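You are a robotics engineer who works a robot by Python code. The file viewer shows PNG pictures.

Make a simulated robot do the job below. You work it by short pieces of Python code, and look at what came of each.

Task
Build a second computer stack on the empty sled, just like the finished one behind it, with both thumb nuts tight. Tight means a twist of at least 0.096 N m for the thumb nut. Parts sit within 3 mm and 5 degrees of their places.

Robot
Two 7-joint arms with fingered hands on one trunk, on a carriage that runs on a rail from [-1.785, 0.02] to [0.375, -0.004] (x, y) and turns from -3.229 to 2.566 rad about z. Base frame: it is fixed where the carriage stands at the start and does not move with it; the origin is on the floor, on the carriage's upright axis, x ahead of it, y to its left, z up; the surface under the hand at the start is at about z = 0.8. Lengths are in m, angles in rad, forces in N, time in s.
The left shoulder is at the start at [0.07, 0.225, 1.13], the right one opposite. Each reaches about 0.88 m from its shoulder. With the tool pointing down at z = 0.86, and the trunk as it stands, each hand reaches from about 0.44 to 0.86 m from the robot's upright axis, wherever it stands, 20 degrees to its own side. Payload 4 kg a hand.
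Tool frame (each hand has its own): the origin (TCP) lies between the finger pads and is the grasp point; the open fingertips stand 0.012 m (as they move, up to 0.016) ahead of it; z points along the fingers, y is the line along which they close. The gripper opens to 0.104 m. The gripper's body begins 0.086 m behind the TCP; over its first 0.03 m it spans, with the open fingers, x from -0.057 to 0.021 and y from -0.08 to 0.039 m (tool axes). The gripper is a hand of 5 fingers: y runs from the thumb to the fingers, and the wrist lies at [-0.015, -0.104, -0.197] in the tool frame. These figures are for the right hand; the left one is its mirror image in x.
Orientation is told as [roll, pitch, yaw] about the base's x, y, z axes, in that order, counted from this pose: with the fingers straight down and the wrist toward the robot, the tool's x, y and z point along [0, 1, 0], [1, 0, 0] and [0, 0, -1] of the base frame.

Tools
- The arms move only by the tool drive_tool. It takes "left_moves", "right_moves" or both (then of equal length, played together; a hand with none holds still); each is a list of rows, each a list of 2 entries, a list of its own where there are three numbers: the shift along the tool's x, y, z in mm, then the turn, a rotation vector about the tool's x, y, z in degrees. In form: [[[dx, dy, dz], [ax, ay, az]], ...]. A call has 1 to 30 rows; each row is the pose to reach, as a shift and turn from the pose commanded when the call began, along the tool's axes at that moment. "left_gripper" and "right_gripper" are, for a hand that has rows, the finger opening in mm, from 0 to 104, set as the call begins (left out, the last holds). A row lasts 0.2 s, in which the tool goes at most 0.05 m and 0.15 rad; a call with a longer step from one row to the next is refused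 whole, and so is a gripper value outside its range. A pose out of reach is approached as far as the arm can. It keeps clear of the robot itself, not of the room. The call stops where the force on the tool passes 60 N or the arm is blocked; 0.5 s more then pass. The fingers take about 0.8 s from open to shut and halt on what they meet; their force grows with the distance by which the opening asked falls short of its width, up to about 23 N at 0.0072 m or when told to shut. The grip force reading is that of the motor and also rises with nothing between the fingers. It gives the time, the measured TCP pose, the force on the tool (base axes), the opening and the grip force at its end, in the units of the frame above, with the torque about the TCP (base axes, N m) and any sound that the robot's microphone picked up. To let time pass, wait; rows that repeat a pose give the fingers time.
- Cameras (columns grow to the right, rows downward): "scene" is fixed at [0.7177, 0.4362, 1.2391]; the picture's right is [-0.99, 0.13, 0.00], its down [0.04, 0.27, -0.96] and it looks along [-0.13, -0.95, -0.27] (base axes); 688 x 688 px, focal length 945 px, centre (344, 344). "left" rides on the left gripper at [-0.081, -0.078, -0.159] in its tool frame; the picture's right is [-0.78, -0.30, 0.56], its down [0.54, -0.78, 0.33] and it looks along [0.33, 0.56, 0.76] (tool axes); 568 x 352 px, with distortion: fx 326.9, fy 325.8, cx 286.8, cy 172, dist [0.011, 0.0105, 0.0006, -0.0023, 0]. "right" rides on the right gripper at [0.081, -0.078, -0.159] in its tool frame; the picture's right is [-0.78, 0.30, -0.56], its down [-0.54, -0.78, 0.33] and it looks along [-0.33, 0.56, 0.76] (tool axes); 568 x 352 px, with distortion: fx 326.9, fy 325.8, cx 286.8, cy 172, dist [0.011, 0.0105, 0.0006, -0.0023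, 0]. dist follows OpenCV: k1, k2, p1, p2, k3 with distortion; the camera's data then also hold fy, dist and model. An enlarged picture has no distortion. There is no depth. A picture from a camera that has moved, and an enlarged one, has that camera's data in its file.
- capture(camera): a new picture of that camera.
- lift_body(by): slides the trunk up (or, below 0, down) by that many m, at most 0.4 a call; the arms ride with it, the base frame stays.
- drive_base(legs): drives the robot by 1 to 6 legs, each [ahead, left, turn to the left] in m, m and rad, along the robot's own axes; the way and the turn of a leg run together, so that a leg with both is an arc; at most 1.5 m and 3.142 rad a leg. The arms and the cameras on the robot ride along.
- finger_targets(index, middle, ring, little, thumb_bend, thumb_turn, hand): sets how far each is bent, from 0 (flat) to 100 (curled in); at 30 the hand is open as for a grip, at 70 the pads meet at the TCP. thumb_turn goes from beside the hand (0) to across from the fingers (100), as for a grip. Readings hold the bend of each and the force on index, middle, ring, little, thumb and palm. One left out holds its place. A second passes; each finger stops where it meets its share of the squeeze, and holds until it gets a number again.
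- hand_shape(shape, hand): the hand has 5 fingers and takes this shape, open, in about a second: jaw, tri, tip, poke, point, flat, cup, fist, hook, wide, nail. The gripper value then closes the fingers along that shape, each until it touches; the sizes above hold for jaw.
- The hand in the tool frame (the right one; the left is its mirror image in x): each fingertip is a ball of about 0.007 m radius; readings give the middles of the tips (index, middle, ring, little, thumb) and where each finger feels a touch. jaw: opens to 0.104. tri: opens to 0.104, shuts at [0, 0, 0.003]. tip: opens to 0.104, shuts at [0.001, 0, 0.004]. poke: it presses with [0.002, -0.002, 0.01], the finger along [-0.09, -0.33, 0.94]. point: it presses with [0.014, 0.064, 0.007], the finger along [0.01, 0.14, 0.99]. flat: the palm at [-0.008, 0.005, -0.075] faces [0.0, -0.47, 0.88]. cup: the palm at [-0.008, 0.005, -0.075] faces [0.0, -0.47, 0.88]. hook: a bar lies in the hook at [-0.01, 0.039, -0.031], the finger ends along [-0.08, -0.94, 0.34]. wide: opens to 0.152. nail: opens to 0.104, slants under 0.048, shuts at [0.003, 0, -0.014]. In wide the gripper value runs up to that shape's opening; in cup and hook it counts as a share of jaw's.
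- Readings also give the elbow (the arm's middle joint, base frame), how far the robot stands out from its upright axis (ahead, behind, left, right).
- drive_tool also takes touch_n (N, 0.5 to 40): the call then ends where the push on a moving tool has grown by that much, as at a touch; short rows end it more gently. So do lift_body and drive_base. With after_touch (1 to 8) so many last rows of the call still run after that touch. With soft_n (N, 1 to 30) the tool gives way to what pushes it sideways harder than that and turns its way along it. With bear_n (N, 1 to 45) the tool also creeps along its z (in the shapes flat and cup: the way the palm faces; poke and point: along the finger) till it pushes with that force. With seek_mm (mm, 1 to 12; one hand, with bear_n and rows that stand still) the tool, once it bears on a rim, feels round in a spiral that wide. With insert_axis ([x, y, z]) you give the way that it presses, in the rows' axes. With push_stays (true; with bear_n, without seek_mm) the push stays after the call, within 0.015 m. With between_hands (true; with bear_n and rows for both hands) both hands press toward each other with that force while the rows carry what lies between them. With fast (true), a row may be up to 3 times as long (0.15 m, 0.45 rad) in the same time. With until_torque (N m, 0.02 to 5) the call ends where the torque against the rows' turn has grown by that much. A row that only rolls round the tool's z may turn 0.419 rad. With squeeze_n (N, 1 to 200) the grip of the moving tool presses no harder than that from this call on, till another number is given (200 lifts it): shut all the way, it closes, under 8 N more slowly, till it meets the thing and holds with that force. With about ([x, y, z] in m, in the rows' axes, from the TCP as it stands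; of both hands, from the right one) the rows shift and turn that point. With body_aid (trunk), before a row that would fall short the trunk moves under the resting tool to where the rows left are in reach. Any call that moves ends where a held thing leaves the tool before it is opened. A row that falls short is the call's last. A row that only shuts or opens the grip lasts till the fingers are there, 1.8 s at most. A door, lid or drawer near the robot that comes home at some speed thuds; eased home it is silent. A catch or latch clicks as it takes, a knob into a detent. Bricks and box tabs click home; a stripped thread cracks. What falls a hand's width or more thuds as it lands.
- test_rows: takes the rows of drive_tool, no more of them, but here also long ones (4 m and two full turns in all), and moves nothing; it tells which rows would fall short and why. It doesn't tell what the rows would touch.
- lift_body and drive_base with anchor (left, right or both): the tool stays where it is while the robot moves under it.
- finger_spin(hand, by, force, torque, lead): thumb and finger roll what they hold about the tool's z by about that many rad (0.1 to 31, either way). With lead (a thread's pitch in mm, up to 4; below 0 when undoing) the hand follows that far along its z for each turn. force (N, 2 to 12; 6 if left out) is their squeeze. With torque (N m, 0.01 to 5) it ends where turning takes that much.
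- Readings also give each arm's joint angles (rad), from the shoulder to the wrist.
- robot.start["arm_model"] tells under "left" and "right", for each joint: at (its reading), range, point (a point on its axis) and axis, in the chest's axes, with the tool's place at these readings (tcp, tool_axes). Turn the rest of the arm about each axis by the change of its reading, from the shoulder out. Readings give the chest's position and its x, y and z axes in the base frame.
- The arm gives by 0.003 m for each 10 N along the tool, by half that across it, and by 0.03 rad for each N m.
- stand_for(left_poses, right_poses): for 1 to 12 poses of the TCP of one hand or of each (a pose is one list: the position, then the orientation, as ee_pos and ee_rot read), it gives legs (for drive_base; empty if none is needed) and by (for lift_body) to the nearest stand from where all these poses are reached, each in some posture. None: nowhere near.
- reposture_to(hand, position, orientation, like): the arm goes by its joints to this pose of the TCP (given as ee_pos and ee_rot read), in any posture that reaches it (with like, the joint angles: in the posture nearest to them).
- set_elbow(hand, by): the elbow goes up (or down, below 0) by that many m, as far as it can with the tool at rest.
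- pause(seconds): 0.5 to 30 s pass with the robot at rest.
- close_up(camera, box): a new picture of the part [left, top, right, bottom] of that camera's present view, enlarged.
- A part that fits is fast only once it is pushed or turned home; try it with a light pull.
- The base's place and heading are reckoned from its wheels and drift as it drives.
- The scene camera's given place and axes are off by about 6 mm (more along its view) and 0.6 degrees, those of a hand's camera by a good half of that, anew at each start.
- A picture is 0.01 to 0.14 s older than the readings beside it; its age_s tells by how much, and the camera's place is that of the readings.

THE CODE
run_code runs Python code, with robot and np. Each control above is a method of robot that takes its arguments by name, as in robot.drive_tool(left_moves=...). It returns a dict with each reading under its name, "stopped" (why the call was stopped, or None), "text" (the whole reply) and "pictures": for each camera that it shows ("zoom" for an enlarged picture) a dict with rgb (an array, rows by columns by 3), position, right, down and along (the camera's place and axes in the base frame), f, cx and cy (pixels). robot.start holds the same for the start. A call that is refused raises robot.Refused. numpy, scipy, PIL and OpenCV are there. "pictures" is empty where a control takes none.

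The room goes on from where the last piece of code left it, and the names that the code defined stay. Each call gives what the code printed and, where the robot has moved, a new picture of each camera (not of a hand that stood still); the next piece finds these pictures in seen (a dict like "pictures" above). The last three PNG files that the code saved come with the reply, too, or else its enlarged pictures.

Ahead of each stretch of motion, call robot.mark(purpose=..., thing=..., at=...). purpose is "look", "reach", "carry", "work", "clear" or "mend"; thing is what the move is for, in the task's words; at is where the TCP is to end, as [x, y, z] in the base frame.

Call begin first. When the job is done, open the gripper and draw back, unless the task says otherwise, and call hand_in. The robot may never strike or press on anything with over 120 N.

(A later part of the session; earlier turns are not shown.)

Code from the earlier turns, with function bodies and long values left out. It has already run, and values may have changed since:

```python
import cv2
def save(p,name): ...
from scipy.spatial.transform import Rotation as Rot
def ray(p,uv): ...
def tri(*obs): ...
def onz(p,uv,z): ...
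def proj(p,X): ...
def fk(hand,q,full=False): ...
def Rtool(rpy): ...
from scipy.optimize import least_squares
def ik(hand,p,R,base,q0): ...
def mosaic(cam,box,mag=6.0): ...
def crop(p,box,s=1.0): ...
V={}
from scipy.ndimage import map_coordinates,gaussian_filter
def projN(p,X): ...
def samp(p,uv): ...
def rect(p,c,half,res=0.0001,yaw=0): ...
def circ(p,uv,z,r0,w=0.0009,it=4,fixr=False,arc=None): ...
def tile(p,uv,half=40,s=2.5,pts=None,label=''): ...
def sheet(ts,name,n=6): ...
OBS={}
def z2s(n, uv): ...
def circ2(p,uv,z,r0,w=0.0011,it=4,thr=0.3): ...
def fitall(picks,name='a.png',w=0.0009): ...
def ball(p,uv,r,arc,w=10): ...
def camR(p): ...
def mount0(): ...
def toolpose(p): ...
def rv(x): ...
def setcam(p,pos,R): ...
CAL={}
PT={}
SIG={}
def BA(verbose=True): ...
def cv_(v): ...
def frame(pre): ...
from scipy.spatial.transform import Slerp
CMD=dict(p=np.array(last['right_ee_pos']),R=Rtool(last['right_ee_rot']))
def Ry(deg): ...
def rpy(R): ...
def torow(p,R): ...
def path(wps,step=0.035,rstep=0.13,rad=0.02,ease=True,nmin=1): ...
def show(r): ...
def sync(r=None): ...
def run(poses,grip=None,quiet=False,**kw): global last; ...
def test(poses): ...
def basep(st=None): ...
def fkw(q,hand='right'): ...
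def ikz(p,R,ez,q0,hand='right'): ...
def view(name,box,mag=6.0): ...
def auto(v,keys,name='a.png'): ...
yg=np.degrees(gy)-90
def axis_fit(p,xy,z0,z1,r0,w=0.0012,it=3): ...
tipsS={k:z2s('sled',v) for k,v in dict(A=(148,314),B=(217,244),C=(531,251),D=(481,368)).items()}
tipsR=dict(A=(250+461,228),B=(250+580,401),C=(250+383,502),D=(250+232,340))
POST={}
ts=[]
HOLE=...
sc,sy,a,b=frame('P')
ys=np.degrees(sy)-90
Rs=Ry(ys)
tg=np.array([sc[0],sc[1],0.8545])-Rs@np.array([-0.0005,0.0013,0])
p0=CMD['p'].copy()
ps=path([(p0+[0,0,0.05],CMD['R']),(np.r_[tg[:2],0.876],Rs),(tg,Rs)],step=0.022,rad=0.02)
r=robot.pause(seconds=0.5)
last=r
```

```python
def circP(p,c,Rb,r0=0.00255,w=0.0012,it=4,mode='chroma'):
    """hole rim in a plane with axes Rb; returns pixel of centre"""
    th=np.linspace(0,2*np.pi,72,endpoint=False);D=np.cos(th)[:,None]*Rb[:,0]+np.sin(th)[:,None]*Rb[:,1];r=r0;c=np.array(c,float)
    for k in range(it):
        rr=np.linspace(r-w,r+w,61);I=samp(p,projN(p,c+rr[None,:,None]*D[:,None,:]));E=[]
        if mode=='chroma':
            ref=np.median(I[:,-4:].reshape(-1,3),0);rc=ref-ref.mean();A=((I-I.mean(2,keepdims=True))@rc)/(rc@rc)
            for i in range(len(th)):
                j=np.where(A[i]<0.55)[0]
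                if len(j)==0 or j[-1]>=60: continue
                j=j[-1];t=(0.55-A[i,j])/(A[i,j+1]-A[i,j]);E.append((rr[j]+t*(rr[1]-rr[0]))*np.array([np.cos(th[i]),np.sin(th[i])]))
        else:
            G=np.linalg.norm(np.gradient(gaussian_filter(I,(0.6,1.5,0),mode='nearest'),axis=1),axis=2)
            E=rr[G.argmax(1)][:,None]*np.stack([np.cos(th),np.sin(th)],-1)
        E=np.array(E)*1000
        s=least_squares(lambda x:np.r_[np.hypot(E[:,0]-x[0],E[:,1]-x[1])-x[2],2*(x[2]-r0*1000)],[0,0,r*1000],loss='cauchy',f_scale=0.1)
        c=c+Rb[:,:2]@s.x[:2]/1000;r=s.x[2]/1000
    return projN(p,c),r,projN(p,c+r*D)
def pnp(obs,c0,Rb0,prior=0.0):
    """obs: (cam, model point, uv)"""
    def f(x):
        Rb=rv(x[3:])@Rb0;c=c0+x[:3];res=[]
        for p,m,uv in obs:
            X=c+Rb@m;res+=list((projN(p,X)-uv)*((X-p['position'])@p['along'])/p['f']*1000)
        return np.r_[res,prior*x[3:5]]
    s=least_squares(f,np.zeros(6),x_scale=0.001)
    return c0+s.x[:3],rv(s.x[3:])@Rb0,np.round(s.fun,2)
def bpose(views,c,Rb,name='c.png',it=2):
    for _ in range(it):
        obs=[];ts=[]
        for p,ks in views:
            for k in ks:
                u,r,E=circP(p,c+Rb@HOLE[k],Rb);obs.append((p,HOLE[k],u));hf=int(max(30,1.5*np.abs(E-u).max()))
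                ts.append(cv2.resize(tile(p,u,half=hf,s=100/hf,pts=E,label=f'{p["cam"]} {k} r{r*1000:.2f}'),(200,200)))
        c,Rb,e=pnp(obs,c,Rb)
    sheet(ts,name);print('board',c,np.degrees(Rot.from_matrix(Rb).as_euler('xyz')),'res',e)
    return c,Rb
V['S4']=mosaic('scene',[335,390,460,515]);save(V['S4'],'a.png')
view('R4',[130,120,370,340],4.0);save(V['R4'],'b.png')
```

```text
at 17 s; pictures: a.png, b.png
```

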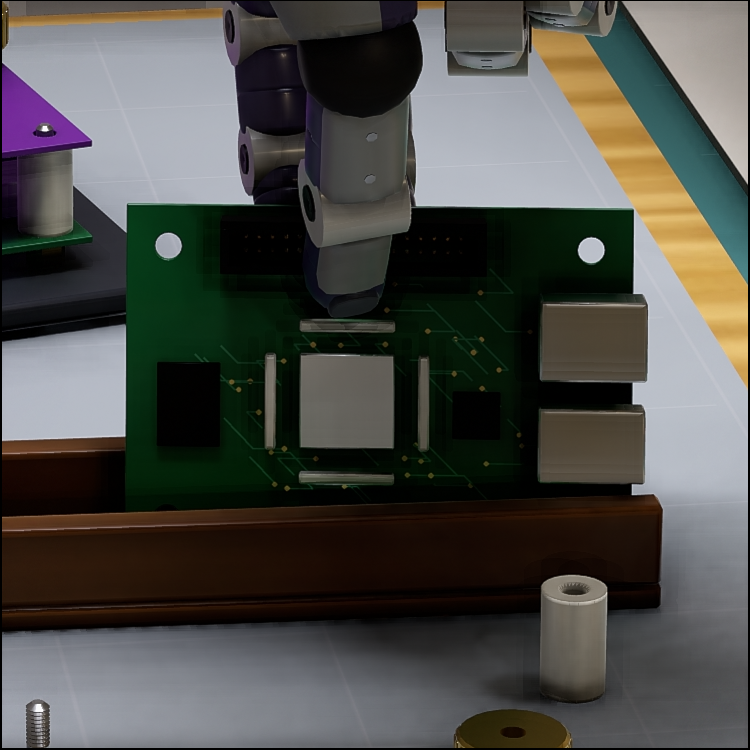

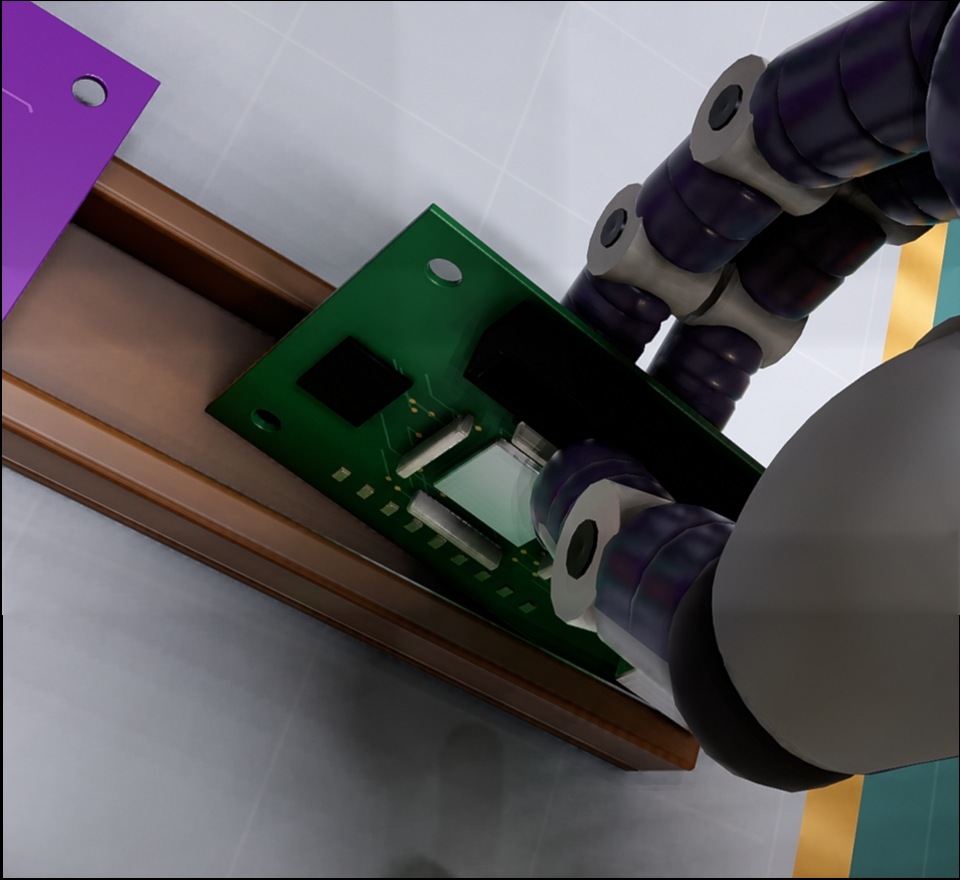

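```python
cS,cR=cv_('S4'),cv_('R4')
obs=[(cS,HOLE['B'],np.array([168,246.])),(cS,HOLE['C'],np.array([591,251.])),(cR,HOLE['B'],np.array([444,272.])),(cR,HOLE['A'],np.array([265,420.])),(cR,np.array([0.048,0.034,0]),np.array([206,410.])),(cS,np.array([-0.048,-0.034,0]),np.array([633,210.]))]
bc,bR,e=pnp(obs,np.array([0.536,-0.55,0.835]),rv([-1.3,0,0]));print(bc,np.degrees(Rot.from_matrix(bR).as_euler('xyz')),e)
for m in ([0.048,0.034,0],[-0.048,0.034,0],[0.048,-0.034,0],[-0.048,-0.034,0]): print(bc+bR@m)
t,R=toolpose(V['R4'])
print('tips in board frame',[bR.T@(t+R@np.array(x)-bc) for x in last['right_fingertips']])
for ang in (45,55,60,70):
    Rn=rv([np.radians(ang),0,0])@Ry(yg)
    for ez in (1.05,1.12,1.19): print(ang,ez,*ikz(np.array([0.537,-0.58,0.84]),Rn,ez,np.array(last['right_joint angles'])))
    test([(CMD['p']+[0,0,0.025],CMD['R']),(np.array([0.537,-0.58,0.85]),Rn),(np.array([0.537,-0.58,0.835]),Rn)])
```

```text
[ 0.5329 -0.5512  0.8375] [-76.5095   0.2742 -11.3404] [-0.05 -0.08 -0.19  0.12  0.04  0.05  0.36  0.04 -0.16  0.06 -0.03  0.02 -0.    0.  ]
[ 0.5814 -0.5528  0.8042]
[ 0.4873 -0.534   0.8046]
[ 0.5786 -0.5685  0.8703]
[ 0.4845 -0.5496  0.8707]
tips in board frame [array([ 0.0165, -0.0278, -0.006 ]), array([-0.0004, -0.0292, -0.0073]), array([-0.0199, -0.0913,  0.0239]), array([-0.0312, -0.0957,  0.0254]), array([ 0.0062, -0.0263,  0.0142])]
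45 1.05 [ 1.1969  0.8452 -1.1549  1.1972  1.4252 -1.6638  1.397 ] 0.0 0.34 [ 0.22  -0.555  1.05 ]
45 1.12 [ 1.5458  0.8699 -1.7736  1.1973  1.7699 -1.4212  1.3905] 0.0 0.59 [ 0.225 -0.564  1.12 ]
45 1.19 [ 1.8612  0.7468 -2.3888  1.1973  2.1746 -1.1778  1.2836] 0.0 0.18 [ 0.254 -0.55   1.19 ]
every row is in reach
right fingertips at the last pose, as now bent (base frame): [[0.544, -0.587, 0.821], [0.527, -0.587, 0.823], [0.512, -0.621, 0.885], [0.501, -0.623, 0.89], [0.538, -0.574, 0.839]]
55 1.05 [ 1.2142  0.8019 -1.1722  1.0125  1.5752 -1.6958  1.2686] 0.0 0.31 [ 0.235 -0.551  1.05 ]
55 1.12 [ 1.5543  0.8143 -1.8649  1.0125  2.013  -1.453   1.2136] 0.0 0.55 [ 0.243 -0.559  1.12 ]
55 1.19 [ 1.841   0.6531 -2.5656  1.0127  2.5542 -1.2387  1.0246] 0.0 0.0 [ 0.282 -0.539  1.188]
every row is in reach
right fingertips at the last pose, as now bent (base frame): [[0.544, -0.585, 0.82], [0.527, -0.585, 0.822], [0.512, -0.63, 0.876], [0.501, -0.632, 0.881], [0.538, -0.575, 0.84]]
60 1.05 [ 1.2254  0.7715 -1.1892  0.9055  1.6481 -1.7216  1.1999] 0.0 0.29 [ 0.245 -0.548  1.05 ]
60 1.12 [ 1.5606  0.7726 -1.9435  0.9056  2.158  -1.4812  1.1171] 0.0 0.53 [ 0.256 -0.555  1.12 ]
60 1.19 [ 1.7856  0.6332 -2.5656  0.9073  2.6573 -1.3233  0.9418] 0.2 0.0 [ 0.29  -0.538  1.173]
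every row is in reach
right fingertips at the last pose, as now bent (base frame): [[0.544, -0.584, 0.819], [0.527, -0.584, 0.821], [0.512, -0.633, 0.872], [0.501, -0.636, 0.877], [0.538, -0.575, 0.84]]
70 1.05 [ 1.2538  0.681  -1.2408  0.6387  1.7862 -1.7994  1.0425] 0.0 0.21 [ 0.275 -0.537  1.05 ]
70 1.12 [ 1.5833  0.6266 -2.3076  0.6388  2.6271 -1.5712  0.8737] 0.0 0.24 [ 0.298 -0.537  1.12 ]
70 1.19 [ 1.6467  0.5762 -2.5656  0.6527  2.8488 -1.5335  0.807 ] 0.8 0.0 [ 0.31  -0.531  1.135]
every row is in reach
right fingertips at the last pose, as now bent (base frame): [[0.544, -0.581, 0.818], [0.527, -0.581, 0.821], [0.512, -0.639, 0.862], [0.501, -0.643, 0.866], [0.538, -0.576, 0.841]]
at 17 s; pictures: scene
```

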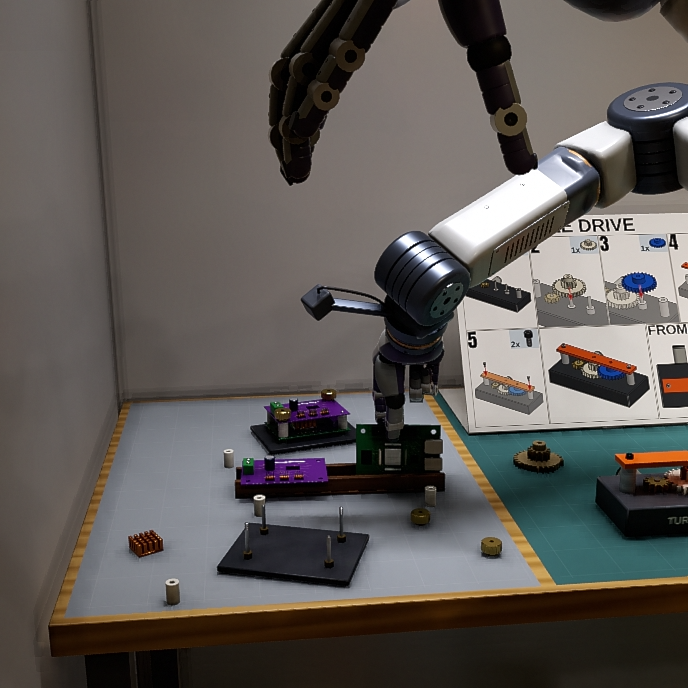

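```python
robot.mark(purpose='mend',thing='green board',at=(CMD['p']+[0,0,0.021]).tolist())
p0=CMD['p'].copy();R_=CMD['R'].copy()
r=run([(p0+[0,0.0*z,z],R_) for z in (0.003,0.008,0.014,0.019,0.021)])
V['S5']=mosaic('scene',[335,380,450,495]);save(V['S5'],'a.png')
view('R5',[130,120,370,340],3.0);save(V['R5'],'b.png')
```

```text
t 18.4 stopped: None | pos [0.5394, -0.5503, 0.8866] rot deg [  0.11  -0.17 -93.51] | cmd [ 0.5395 -0.5521  0.8874] [  0.11  -0.17 -93.51]
  F [-1.1, -0.7, 0.2] T [-0.01, 0.0, -0.01] gap 0.0146 grip 11.7 ff [3.3, 3.7, 0.0, 0.0, 8.0, 0.0] bend [65.0, 67.0, 100.0, 100.0, 65.0, 100.0]
  tips [[0.008, 0.0144, 0.003], [-0.0087, 0.014, 0.003], [-0.0255, -0.0041, -0.0659], [-0.0366, -0.0061, -0.0706], [0.0003, -0.0056, -0.0003]] 
  q [1.864, 0.764, -2.107, 1.792, 1.15, -1.55, 2.168] elbow [0.2489, -0.5509, 1.1932] chest [0.1966, -0.0025, 1.1299]
  >> ['right_touch: [[0.0088, 0.0096, 0.0027], [-0.0087, 0.0076, 0.0018], -, -, [0.0014, -0.001, 0.0017]]', "right joints allow a turn about the tool's z of: [1.396, -4.538]"]
at 18 s; pictures: scene, right, a.png, b.png
```

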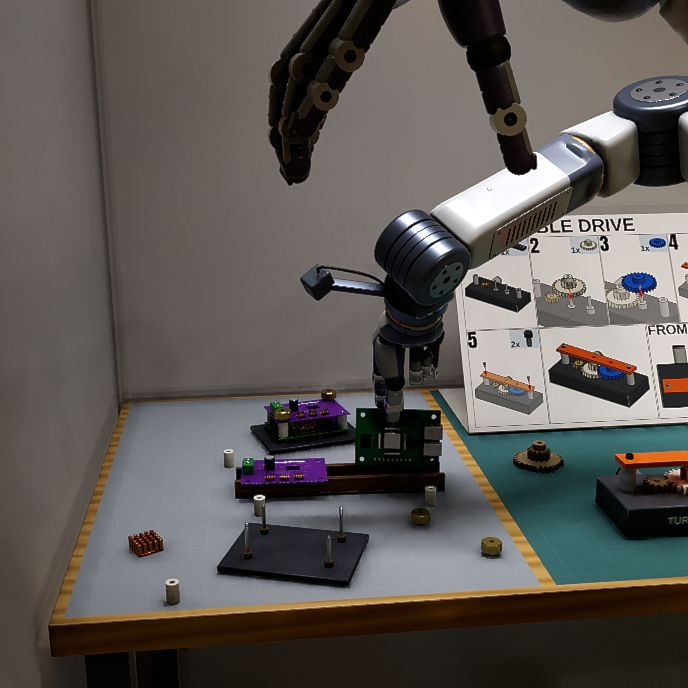

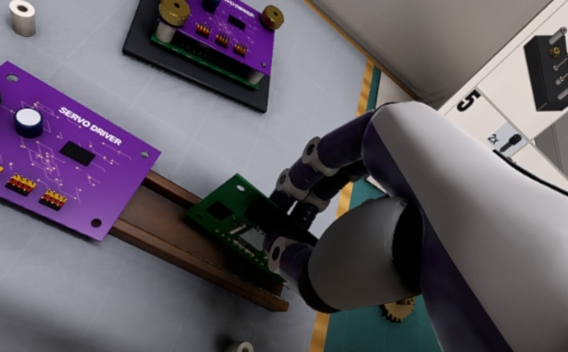

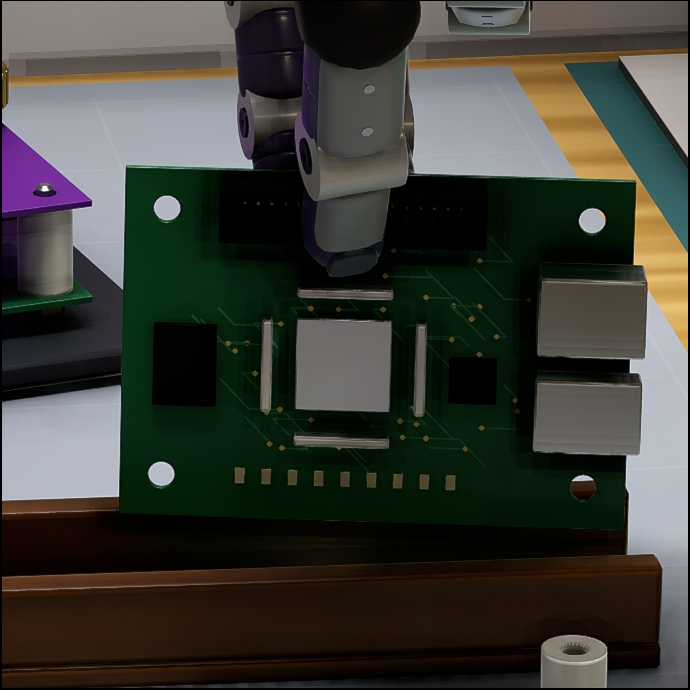

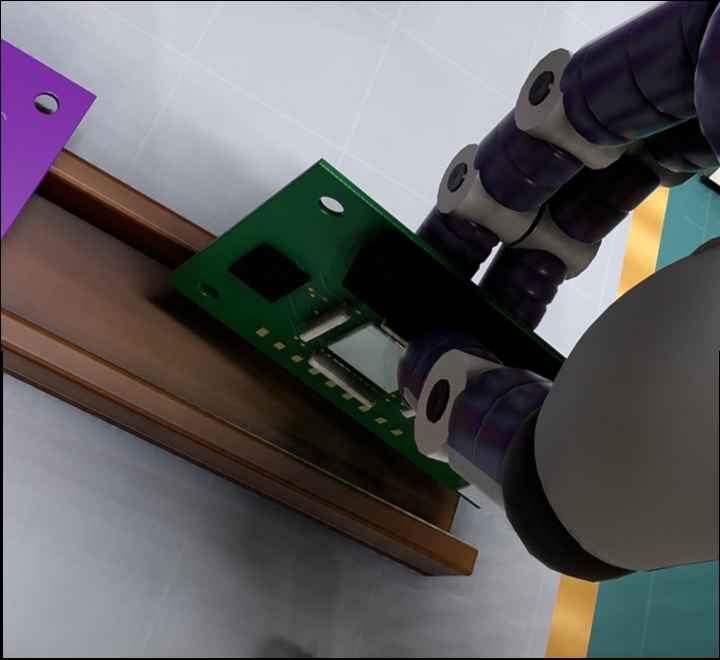

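```python
cS,cR=cv_('S5'),cv_('R5')
obs=[(cS,HOLE['B'],np.array([167,208.])),(cS,HOLE['C'],np.array([592,220.5])),(cS,HOLE['A'],np.array([161,474.])),(cS,HOLE['D'],np.array([583,488.])),(cR,HOLE['B'],np.array([331,205.])),(cR,HOLE['A'],np.array([208,290.])),(cR,np.array([0.048,0.034,0]),np.array([167,280.]))]
bc,bR,e=pnp(obs,bc,bR);print(bc,np.degrees(Rot.from_matrix(bR).as_euler('xyz')),e)
for m in ([0.048,0.034,0],[-0.048,0.034,0],[0.048,-0.034,0],[-0.048,-0.034,0]): print(bc+bR@m)
t,R=toolpose(V['R5'])
print('tips in board frame',[bR.T@(t+R@np.array(x)-bc) for x in last['right_fingertips']])
hb_t=R.T@(bc-t);hb_R=R.T@bR
print(hb_t,np.degrees(Rot.from_matrix(hb_R).as_euler('xyz')))
V['S5b']=mosaic('scene',[335,380,450,495])
print(np.abs(V['S5b']['rgb'].astype(int)-V['S5']['rgb']).mean())
print(bpose([(cv_('S5b'),'ABCD'),(cR,'B')],bc,bR)[0])
```

```text
[ 0.533  -0.5531  0.8564] [-83.8263  -0.8695 -11.1489] [ 0.11 -0.09  0.06  0.03  0.27 -0.06  0.16 -0.01 -0.24 -0.1   0.17 -0.01 -0.45 -0.18 -0.    0.  ]
[ 0.5813 -0.5589  0.8233]
[ 0.4871 -0.5404  0.8219]
[ 0.5789 -0.5659  0.8909]
[ 0.4847 -0.5473  0.8894]
tips in board frame [array([ 0.0158, -0.028 , -0.006 ]), array([-0.0008, -0.0284, -0.0078]), array([-0.0189, -0.0954,  0.0154]), array([-0.0301, -0.1002,  0.0165]), array([ 0.0056, -0.0294,  0.013 ])]
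[-0.0061  0.0033  0.0304] [96.3403  0.754   7.6233]
0.4071700623118393
board [ 0.533  -0.5537  0.8564] [-83.7683  -1.2839 -10.0003] res [ 0.07  0.    0.21 -0.09 -0.02  0.   -0.05  0.01 -0.21 -0.08 -0.    0.  ]
[ 0.533  -0.5537  0.8564]
at 18 s; pictures: c.png
```

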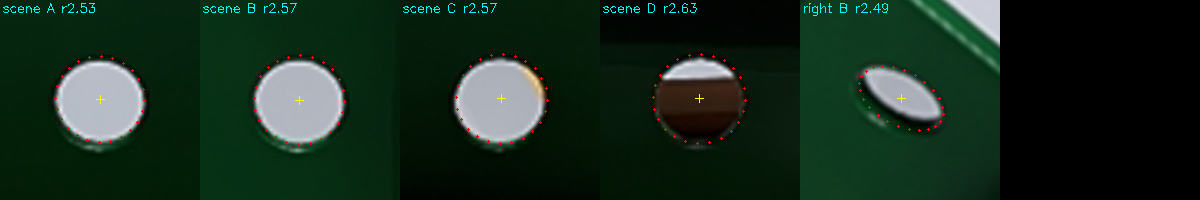

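```python
bc,bR=bpose([(cv_('S5b'),'ABCD'),(cR,'B')],bc,bR)
hb_t=R.T@(bc-t);hb_R=R.T@bR
Pb=np.array([0.007,-0.029,0.003]);Pt=hb_t+hb_R@Pb;Eb=np.array([0,0.034,-0.0016])
def handfor(E,aa,an,yaw):
    Ra=rv([0,0,np.radians(yaw)])@rv([-np.radians(aa),0,0]);Rn=rv([0,0,np.radians(yaw)])@rv([-np.radians(an),0,0])
    P=np.array(E)+Ra@(Pb-Eb);Rh=Rn@hb_R.T
    return P-Rh@Pt,Rh
W=[handfor([0.535,-0.543,0.8265],78,78,-8),handfor([0.537,-0.526,0.8265],62,62,-4.5),handfor([0.538,-0.5205,0.8200],45,45,-3.2),handfor([0.5385,-0.518,0.8165],28,29,-3.2),handfor([0.5385,-0.5165,0.8174],14,21,-3.2)]
for p,Rh in W: print(p,np.degrees(rpy(Rh)),'knuckles',[p+Rh@np.array(x) for x in ([0.01,0.045,-0.035],[-0.045,0.04,-0.04],[0.024,0.04,-0.09])])
ps=path(W,step=0.008,rstep=0.08,rad=0.005);print(len(ps));test(ps)
robot.mark(purpose='mend',thing='green board',at=W[-1][0].tolist())
r=run(ps)
V['S6']=mosaic('scene',[335,400,450,515]);save(V['S6'],'a.png')
view('R6',[100,120,370,352],3.0);save(V['R6'],'b.png')
```

```text
board [ 0.533  -0.5537  0.8564] [-83.7683  -1.2839 -10.0003] res [ 0.07  0.    0.21 -0.09 -0.02  0.   -0.05  0.01 -0.21 -0.08 -0.    0.  ]
[ 0.5407 -0.5478  0.8906] [ -0.5308   5.6957 -91.4932] knuckles [array([ 0.5497, -0.5963,  0.9209]), array([ 0.4949, -0.5904,  0.9269]), array([ 0.5642, -0.5971,  0.976 ])]
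[ 0.5416 -0.5479  0.8871] [  1.3943  21.5868 -87.5347] knuckles [array([ 0.5531, -0.6022,  0.9033]), array([ 0.4979, -0.6013,  0.9085]), array([ 0.5664, -0.6174,  0.9566])]
[ 0.5421 -0.559   0.8717] [  3.9887  38.4399 -84.9226] knuckles [array([ 0.5547, -0.6155,  0.8716]), array([ 0.4994, -0.6172,  0.8756]), array([ 0.5675, -0.6453,  0.9184])]
[ 0.5419 -0.5698  0.8547] [  7.8803  54.2189 -82.0804] knuckles [array([ 0.5546, -0.6242,  0.8393]), array([ 0.4993, -0.6268,  0.8418]), array([ 0.5668, -0.6657,  0.8763])]
[ 0.5415 -0.5755  0.8419] [ 11.1612  62.0317 -79.2875] knuckles [array([ 0.5543, -0.6272,  0.8191]), array([ 0.499 , -0.6301,  0.8209]), array([ 0.5662, -0.6735,  0.8501])]
16
every row is in reach
right fingertips at the last pose, as now bent (base frame): [[0.551, -0.578, 0.828], [0.534, -0.578, 0.827], [0.514, -0.631, 0.873], [0.502, -0.635, 0.876], [0.542, -0.571, 0.846]]
t 22.1 stopped: None | pos [0.5405, -0.5724, 0.8426] rot deg [ 10.71  61.99 -79.47] | cmd [ 0.5415 -0.5755  0.8419] [ 11.16  62.03 -79.29]
  F [-0.3, -0.5, 1.4] T [0.06, -0.01, -0.01] gap 0.0139 grip 12.0 ff [3.7, 4.1, 0.1, 0.0, 11.5, 0.1] bend [64.0, 66.0, 100.0, 100.0, 66.0, 100.0]
  tips [[0.0085, 0.0156, 0.0036], [-0.0087, 0.014, 0.003], [-0.0255, -0.0041, -0.0659], [-0.0366, -0.0061, -0.0706], [0.0011, -0.0049, 0.0]] 
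  q [1.506, 0.831, -1.813, 0.958, 2.147, -1.438, 1.038] elbow [0.2363, -0.562, 1.1052] chest [0.1966, -0.0023, 1.1256]
  >> ['right_touch: [[0.0083, 0.0104, 0.0031], [-0.0092, 0.0085, 0.0014], -, -, [0.0011, -0.0024, 0.0026]]', "right joints allow a turn about the tool's z of: [0.698, -1.745]"]
at 22 s; pictures: scene, right, c.png, a.png, b.png
```

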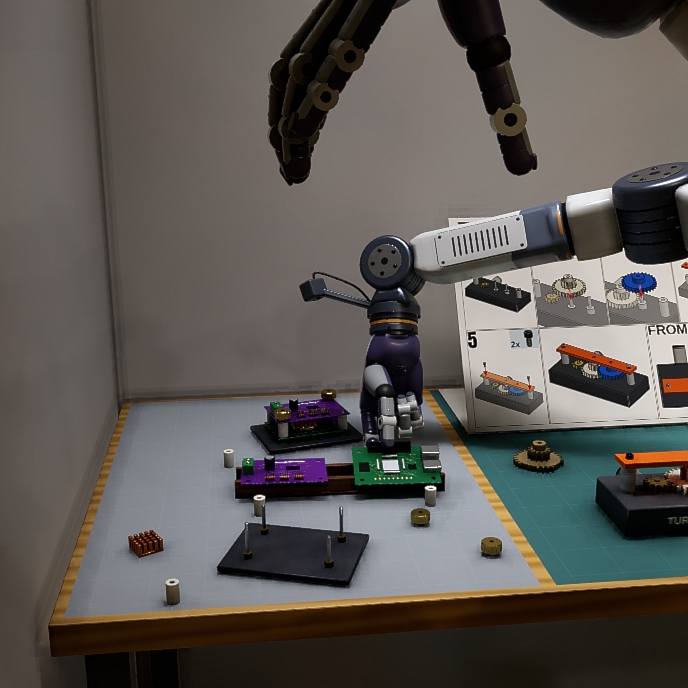

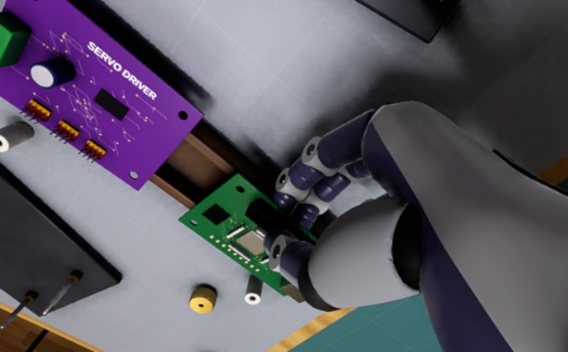

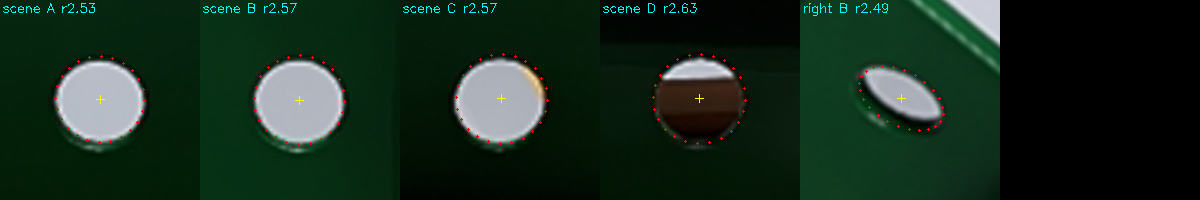

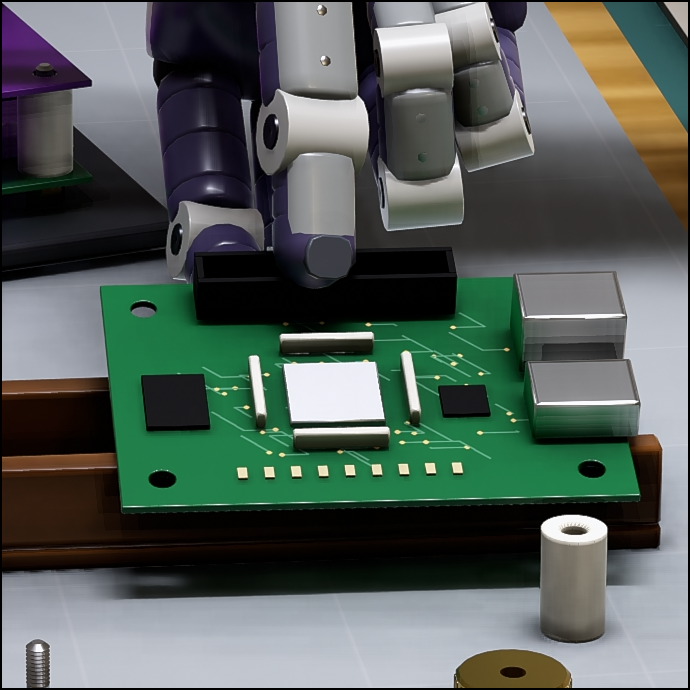

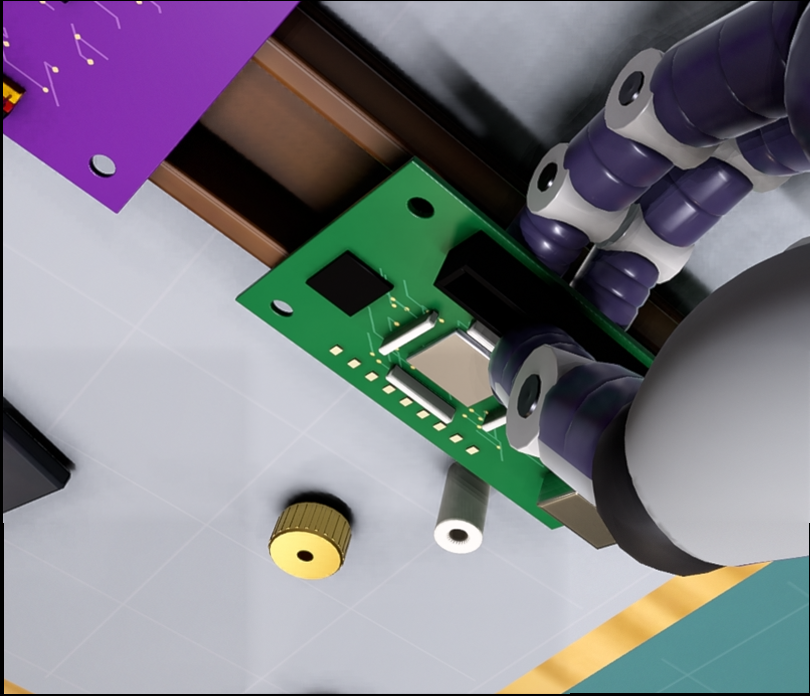

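```python
view('R6',[0,60,330,352],4.0)
auto('R6',['pC','pD','n1','s3'],'a.png')
BA()
cS,cR=cv_('S6'),cv_('R6')
bc,bR=bpose([(cS,'ABD'),(cR,'AB')],np.array([0.5375,-0.5465,0.8275]),rv([0,0,-0.056])@rv([-0.24,0,0]),it=3)
t,R=CAL['T']['R6']
print('tips',[t+R@np.array(x) for x in last['right_fingertips']])
print('tips in board frame',[bR.T@(t+R@np.array(x)-bc) for x in last['right_fingertips']])
```

```text
pC [-0.3784  0.8842  0.    ] 2.49
pD [-0.5934  1.1013  0.    ] 2.6
n1 [-0.9666  1.5567  0.    ] 2.21
s3 [-1.2207  1.6677  0.    ] 6.05
scene [ 0.      0.0018  0.0035 -0.0109 -0.0051  0.0087] 
mount [-0.0037  0.0058  0.0096  0.0032 -0.0044  0.0028] sd [0.0006 0.0005 0.0005 0.0014 0.0013 0.0017] 
pre [-0.      0.0003 -0.0003]
R0 [ 0.0002 -0.      0.0002  0.     -0.0003 -0.0005]
R1 [ 0.0001  0.0001 -0.0003 -0.0002  0.0008  0.0005]
R2 [-0.0001  0.0005  0.0001  0.0001 -0.0001 -0.0001]
R3 [-0.0002 -0.0003  0.     -0.     -0.0001 -0.0004]
R6 [ 0.0004 -0.0002 -0.0003 -0.0002 -0.0005  0.    ]
PA [ 0.7084 -0.3851  0.8446] [0.6384 0.6739 0.4659]
PB [ 0.6906 -0.4343  0.8389] [0.607  0.6314 0.4728]
PC [ 0.6156 -0.4066  0.8446] [0.5455 0.5783 0.4636]
PD [ 0.6333 -0.3579  0.8391] [0.5832 0.6248 0.4695]
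fA [ 0.655  -0.6865  0.8502] [0.5583 0.5518 0.4518]
fC [ 0.5892 -0.7557  0.8502] [0.541  0.5843 0.4633]
gA [ 0.578  -0.5284  0.8223] [0.4516 0.4532 0.4002]
gB [ 0.5751 -0.5804  0.8223] [0.4436 0.4488 0.4018]
gC [ 0.4951 -0.576   0.8223] [0.4021 0.4319 0.4111]
gD [ 0.4981 -0.524   0.8223] [0.4053 0.431  0.3983]
n1 [ 0.5271 -0.4506  0.813 ] [0.4394 0.4665 0.4098]
n2 [ 0.4718 -0.3762  0.813 ] [0.4774 0.5107 0.4199]
pA [ 0.7038 -0.5355  0.8223] [0.5762 0.5751 0.4103]
pB [ 0.7007 -0.5874  0.8223] [0.6488 0.5784 0.4118]
pC [ 0.621  -0.5829  0.8223] [0.4822 0.4697 0.4067]
pD [ 0.6239 -0.531   0.8223] [0.4883 0.4828 0.4032]
s1 [ 0.7766 -0.3273  0.8198] [0.7111 0.7804 0.4219]
s2 [ 0.6929 -0.4952  0.8198] [0.566  0.5708 0.4142]
s3 [ 0.507  -0.4935  0.8198] [0.4127 0.4405 0.4012]
s4 [ 0.7243 -0.6342  0.8198] [0.6146 0.8729 0.4225]
rms 0.07716444394203843
[('S0h', 'tip', [-0.35, 0.69]), ('S0h', 'tip', [0.46, -0.11]), ('S0l', 'tip', [-0.8, -0.38]), ('S1l', 'tip', [0.06, 0.37]), ('S2', 'tip', [-1.23, -0.14]), ('S2', 'tip', [0.41, 0.63]), ('hand', 'tip', [-0.23, 0.54]), ('hand', 'tip', [0.03, 0.3]), ('hand', 'tip', [0.06, 0.27])]
board [ 0.5363 -0.5464  0.8273] [-15.2305  -0.2141  -4.1918] res [-0.03  0.02  0.02 -0.02  0.01  0.    0.01  0.03 -0.01 -0.03 -0.    0.  ]
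tips [array([ 0.5507, -0.5764,  0.8275]), array([ 0.5334, -0.5765,  0.8277]), array([ 0.5134, -0.6295,  0.874 ]), array([ 0.5021, -0.6329,  0.877 ]), array([ 0.5415, -0.5702,  0.8466])]
tips in board frame [array([ 0.0166, -0.0279, -0.0075]), array([-0.0007, -0.0293, -0.0076]), array([-0.0166, -0.0939,  0.0229]), array([-0.0276, -0.0988,  0.0247]), array([ 0.007 , -0.0276,  0.0124])]
at 22 s; pictures: a.png, c.png
```

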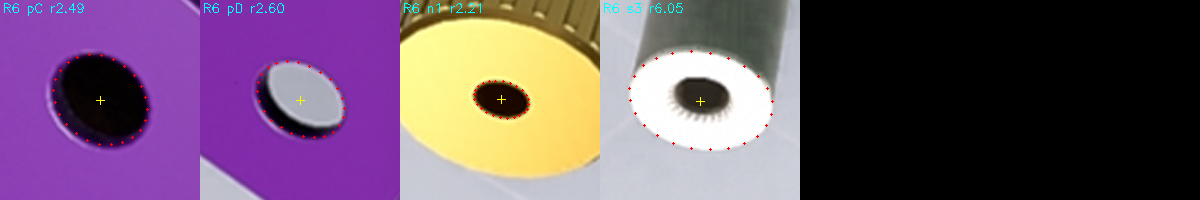

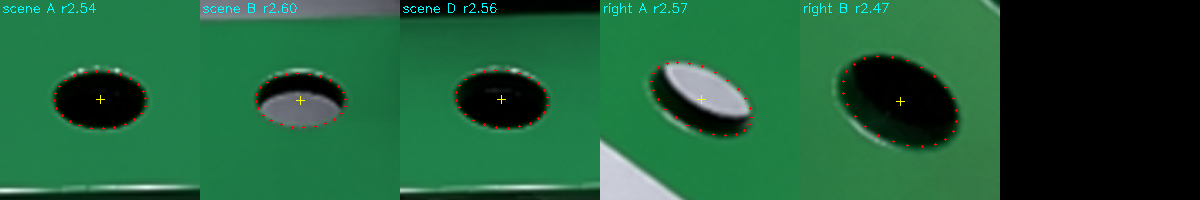

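```python
p0=CMD['p'].copy();R_=CMD['R'].copy()
robot.mark(purpose='mend',thing='green board',at=(p0+[0,-0.02,-0.005]).tolist())
r=run([(p0+np.array(x),R_) for x in ([0,-0.002,-0.0015],[0,-0.005,-0.004],[0,-0.009,-0.006],[0,-0.015,-0.006],[0,-0.02,-0.005])],grip=30)
V['S7']=mosaic('scene',[335,400,450,515]);save(V['S7'],'a.png')
view('R7',[0,60,370,352],3.0);save(V['R7'],'b.png')
```

```text
t 23.6 stopped: None | pos [0.5414, -0.5945, 0.8375] rot deg [ 10.6   61.94 -79.81] | cmd [ 0.5415 -0.5955  0.8369] [ 11.16  62.03 -79.29]
  F [-0.7, 0.1, 2.2] T [-0.04, 0.01, -0.04] gap 0.0313 grip 0.0 ff [0.0, 1.9, 0.0, 0.0, 0.1, 0.0] bend [58.0, 59.0, 95.0, 97.0, 58.0, 100.0]
  tips [[0.008, 0.0224, 0.0042], [-0.0084, 0.0212, 0.004], [-0.0254, -0.0066, -0.0556], [-0.0358, -0.0073, -0.0624], [-0.0001, -0.0219, 0.0034]] 
  q [1.48, 0.789, -1.799, 0.826, 2.15, -1.478, 0.962] elbow [0.2503, -0.5541, 1.0995] chest [0.1965, -0.0021, 1.1256]
  >> ['right_touch: [-, [-0.0077, 0.0434, -0.0032], -, -, -]', "right joints allow a turn about the tool's z of: [0.524, -1.571]"]
at 24 s; pictures: scene, right, a.png, b.png
```

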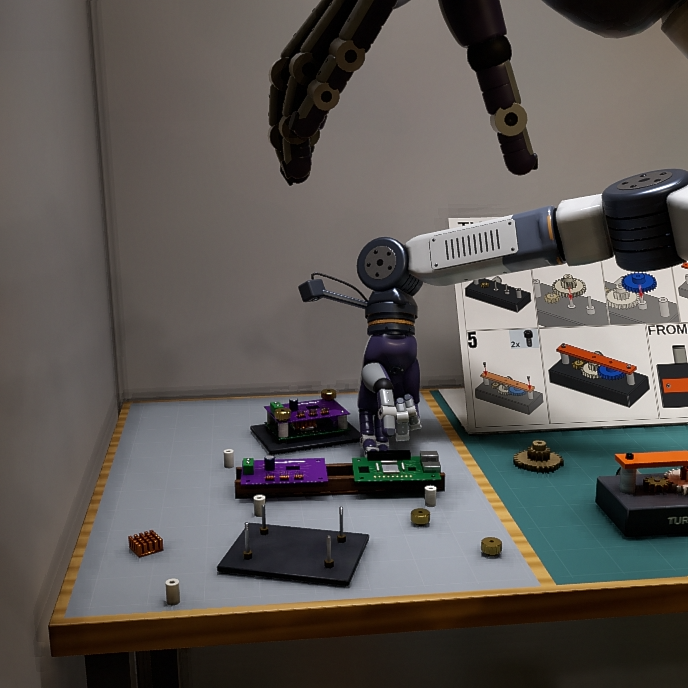

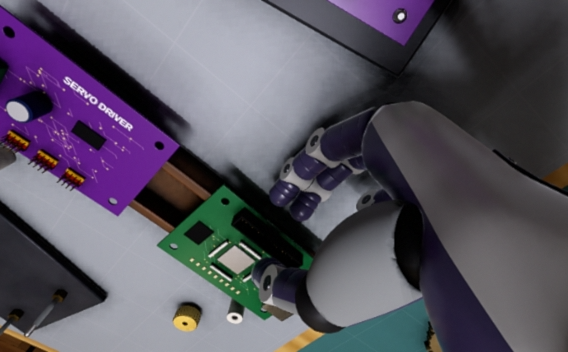

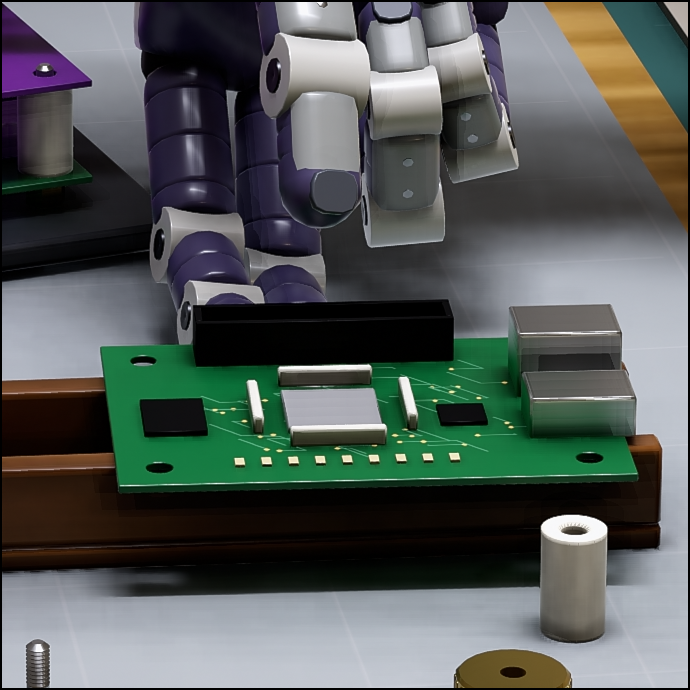

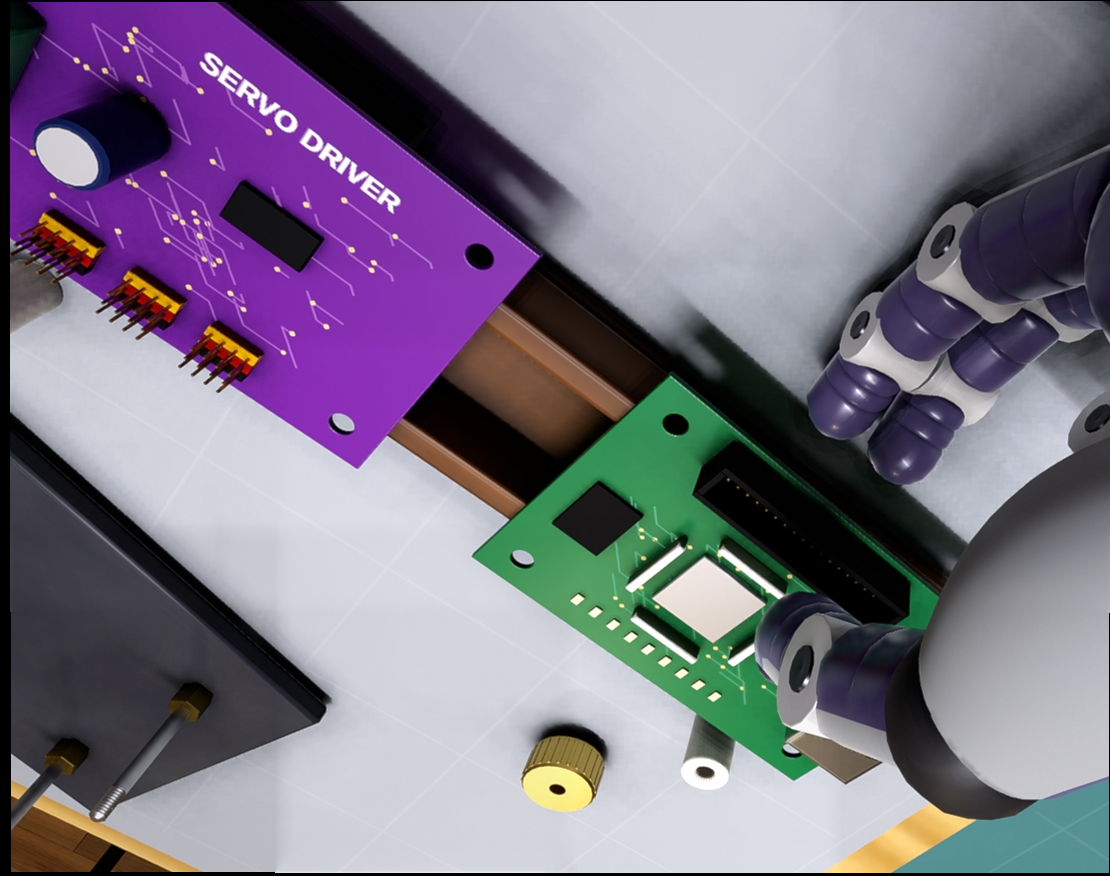

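```python
bc,bR=bpose([(cv_('S7'),'ABD'),(cv_('R7'),'AB')],np.array([0.5363,-0.5475,0.8223]),rv([0,0,-0.07]),it=3)
by=np.degrees(Rot.from_matrix(bR).as_euler('xyz')[2]);Rg=Ry(by-90)
gp=np.array([bc[0],bc[1],0.8190])
Rm=Slerp([0,1],Rot.from_matrix([CMD['R'],Rg]))(0.5).as_matrix()
robot.mark(purpose='mend',thing='green board',at=gp.tolist())
r=run(path([(CMD['p']+[0,0,0.022],CMD['R']),(np.array([0.539,-0.575,0.878]),Rm)],step=0.02,rad=0.01))
r=run(path([(gp+[0,0,0.05],Rg),(gp,Rg)],step=0.014,rad=0.012),grip=82)
```

```text
board [ 0.5364 -0.5484  0.8222] [ 0.1996  0.0704 -4.8964] res [-0.17  0.01 -0.1   0.1  -0.17 -0.    0.26  0.15  0.04  0.17  0.    0.  ]
t 25.6 stopped: None | pos [0.5387, -0.573, 0.8774] rot deg [  2.18  31.05 -89.84] | cmd [ 0.539 -0.575  0.878] [  2.11  31.26 -90.21]
  F [-0.9, 0.6, -0.3] T [0.03, -0.01, 0.02] gap 0.032 grip 0.2 ff [0.0, 0.1, 0.0, 0.1, 0.0, 0.1] bend [58.0, 59.0, 95.0, 96.0, 58.0, 100.0]
  tips [[0.008, 0.0224, 0.0042], [-0.0092, 0.0223, 0.0044], [-0.0254, -0.0066, -0.0556], [-0.0358, -0.0073, -0.0624], [-0.0001, -0.0219, 0.0034]] 
  q [1.801, 0.92, -1.99, 1.489, 1.625, -1.321, 1.614] elbow [0.201, -0.5657, 1.1677] chest [0.1956, -0.0031, 1.1243]
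  >> ["right joints allow a turn about the tool's z of: [1.396, -2.793]"]
t 28.0 stopped: None | pos [0.5347, -0.5463, 0.817] rot deg [ -0.23   0.17 -94.71] | cmd [ 0.5364 -0.5484  0.819 ] [  0.    0.  -94.9]
  F [0.3, -0.4, -0.3] T [0.01, 0.02, 0.01] gap 0.0808 grip 0.0 ff [0.0, 0.0, 0.0, 0.0, 0.0, 0.1] bend [39.0, 38.0, 95.0, 96.0, 39.0, 99.0]
  tips [[0.0091, 0.048, 0.004], [-0.009, 0.0487, 0.0042], [-0.0254, -0.0066, -0.0556], [-0.0358, -0.0073, -0.0624], [0.0004, -0.0486, 0.0027]] 
  q [1.778, 0.716, -2.19, 1.759, 1.103, -1.457, 2.276] elbow [0.2681, -0.547, 1.167] chest [0.1973, -0.0011, 1.1227]
  >> ["right joints allow a turn about the tool's z of: [1.222, -1.396]"]
at 28 s; pictures: scene, right, c.png
```

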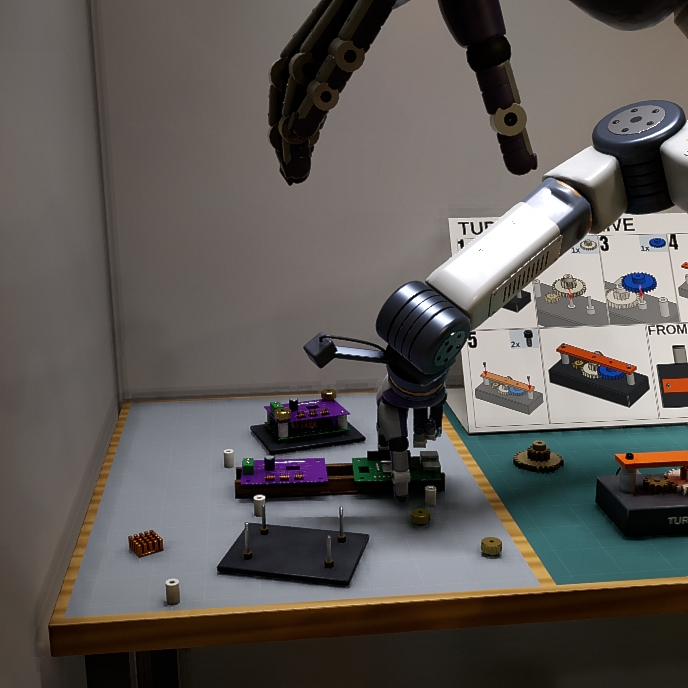

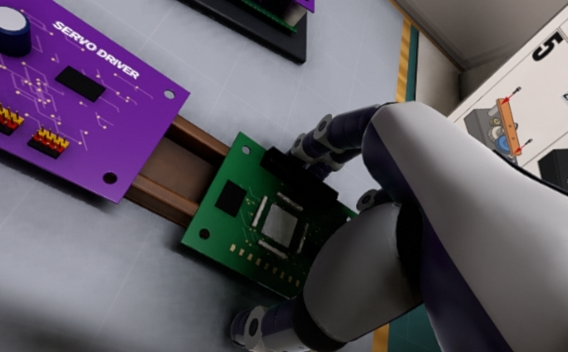

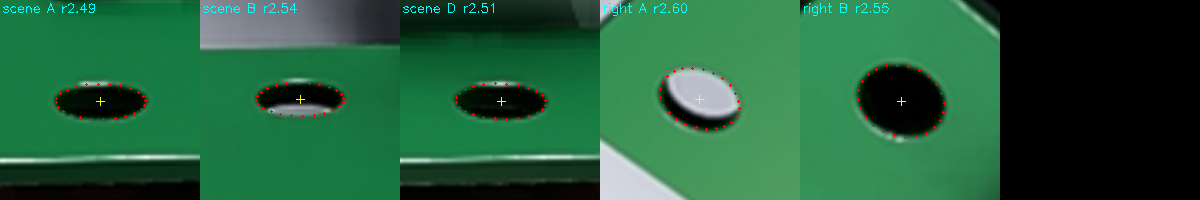

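```python
q=(CMD['p']+[0.0007,-0.001,0.0005],CMD['R'])
robot.mark(purpose='reach',thing='green board',at=q[0].tolist())
r=run([q]*4,grip=58,squeeze_n=7)
V['S8']=mosaic('scene',[335,400,450,515]);save(V['S8'],'a.png')
view('R8',[130,110,370,352],3.0);save(V['R8'],'b.png')
bc,bR=bpose([(cv_('S8'),'ABD'),(cv_('R8'),'AB')],bc,bR,it=2)
t,R=toolpose(V['R8']);print('tips in board frame',[bR.T@(t+R@np.array(x)-bc) for x in last['right_fingertips']])
```

```text
t 29.2 stopped: None | pos [0.5372, -0.5488, 0.8176] rot deg [ -0.11   0.17 -94.71] | cmd [ 0.5371 -0.5494  0.8195] [  0.    0.  -94.9]
  F [-0.4, 0.5, -0.5] T [0.03, 0.01, 0.0] gap 0.0578 grip 6.1 ff [2.8, 0.1, 0.0, 0.1, 3.1, 0.0] bend [46.0, 48.0, 97.0, 98.0, 48.0, 100.0]
  tips [[0.0091, 0.0384, 0.0041], [-0.0089, 0.0359, 0.0045], [-0.0247, -0.0072, -0.058], [-0.0355, -0.0081, -0.0639], [0.0004, -0.0336, 0.0024]] 
  q [1.78, 0.717, -2.189, 1.756, 1.105, -1.457, 2.271] elbow [0.2681, -0.547, 1.167] chest [0.1972, -0.0012, 1.1227]
  >> ['right_mean force: [0.08, 0.24, 0.01]', 'right_touch: [[0.0083, 0.0366, -0.0099], -, -, -, [-0.0005, -0.0304, -0.0039]]', "right joints allow a turn about the tool's z of: [1.222, -1.396]"]
Traceback (most recent call last):
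  File "code33", line 6, in <module>
    bc,bR=bpose([(cv_('S8'),'ABD'),(cv_('R8'),'AB')],bc,bR,it=2)
          ~~~~~^^^^^^^^^^^^^^^^^^^^^^^^^^^^^^^^^^^^^^^^^^^^^^^^^
  File "code25", line 33, in bpose
    u,r,E=circP(p,c+Rb@HOLE[k],Rb);obs.append((p,HOLE[k],u));hf=int(max(30,1.5*np.abs(E-u).max()))
          ~~~~~^^^^^^^^^^^^^^^^^^^
  File "code25", line 16, in circP
    s=least_squares(lambda x:np.r_[np.hypot(E[:,0]-x[0],E[:,1]-x[1])-x[2],2*(x[2]-r0*1000)],[0,0,r*1000],loss='cauchy',f_scale=0.1)
  File "code25", line 16, in <lambda>
    s=least_squares(lambda x:np.r_[np.hypot(E[:,0]-x[0],E[:,1]-x[1])-x[2],2*(x[2]-r0*1000)],[0,0,r*1000],loss='cauchy',f_scale=0.1)
                                            ~^^^^^
IndexError: too many indices for array: array is 1-dimensional, but 2 were indexed
at 29 s; pictures: scene, right, a.png, b.png
```

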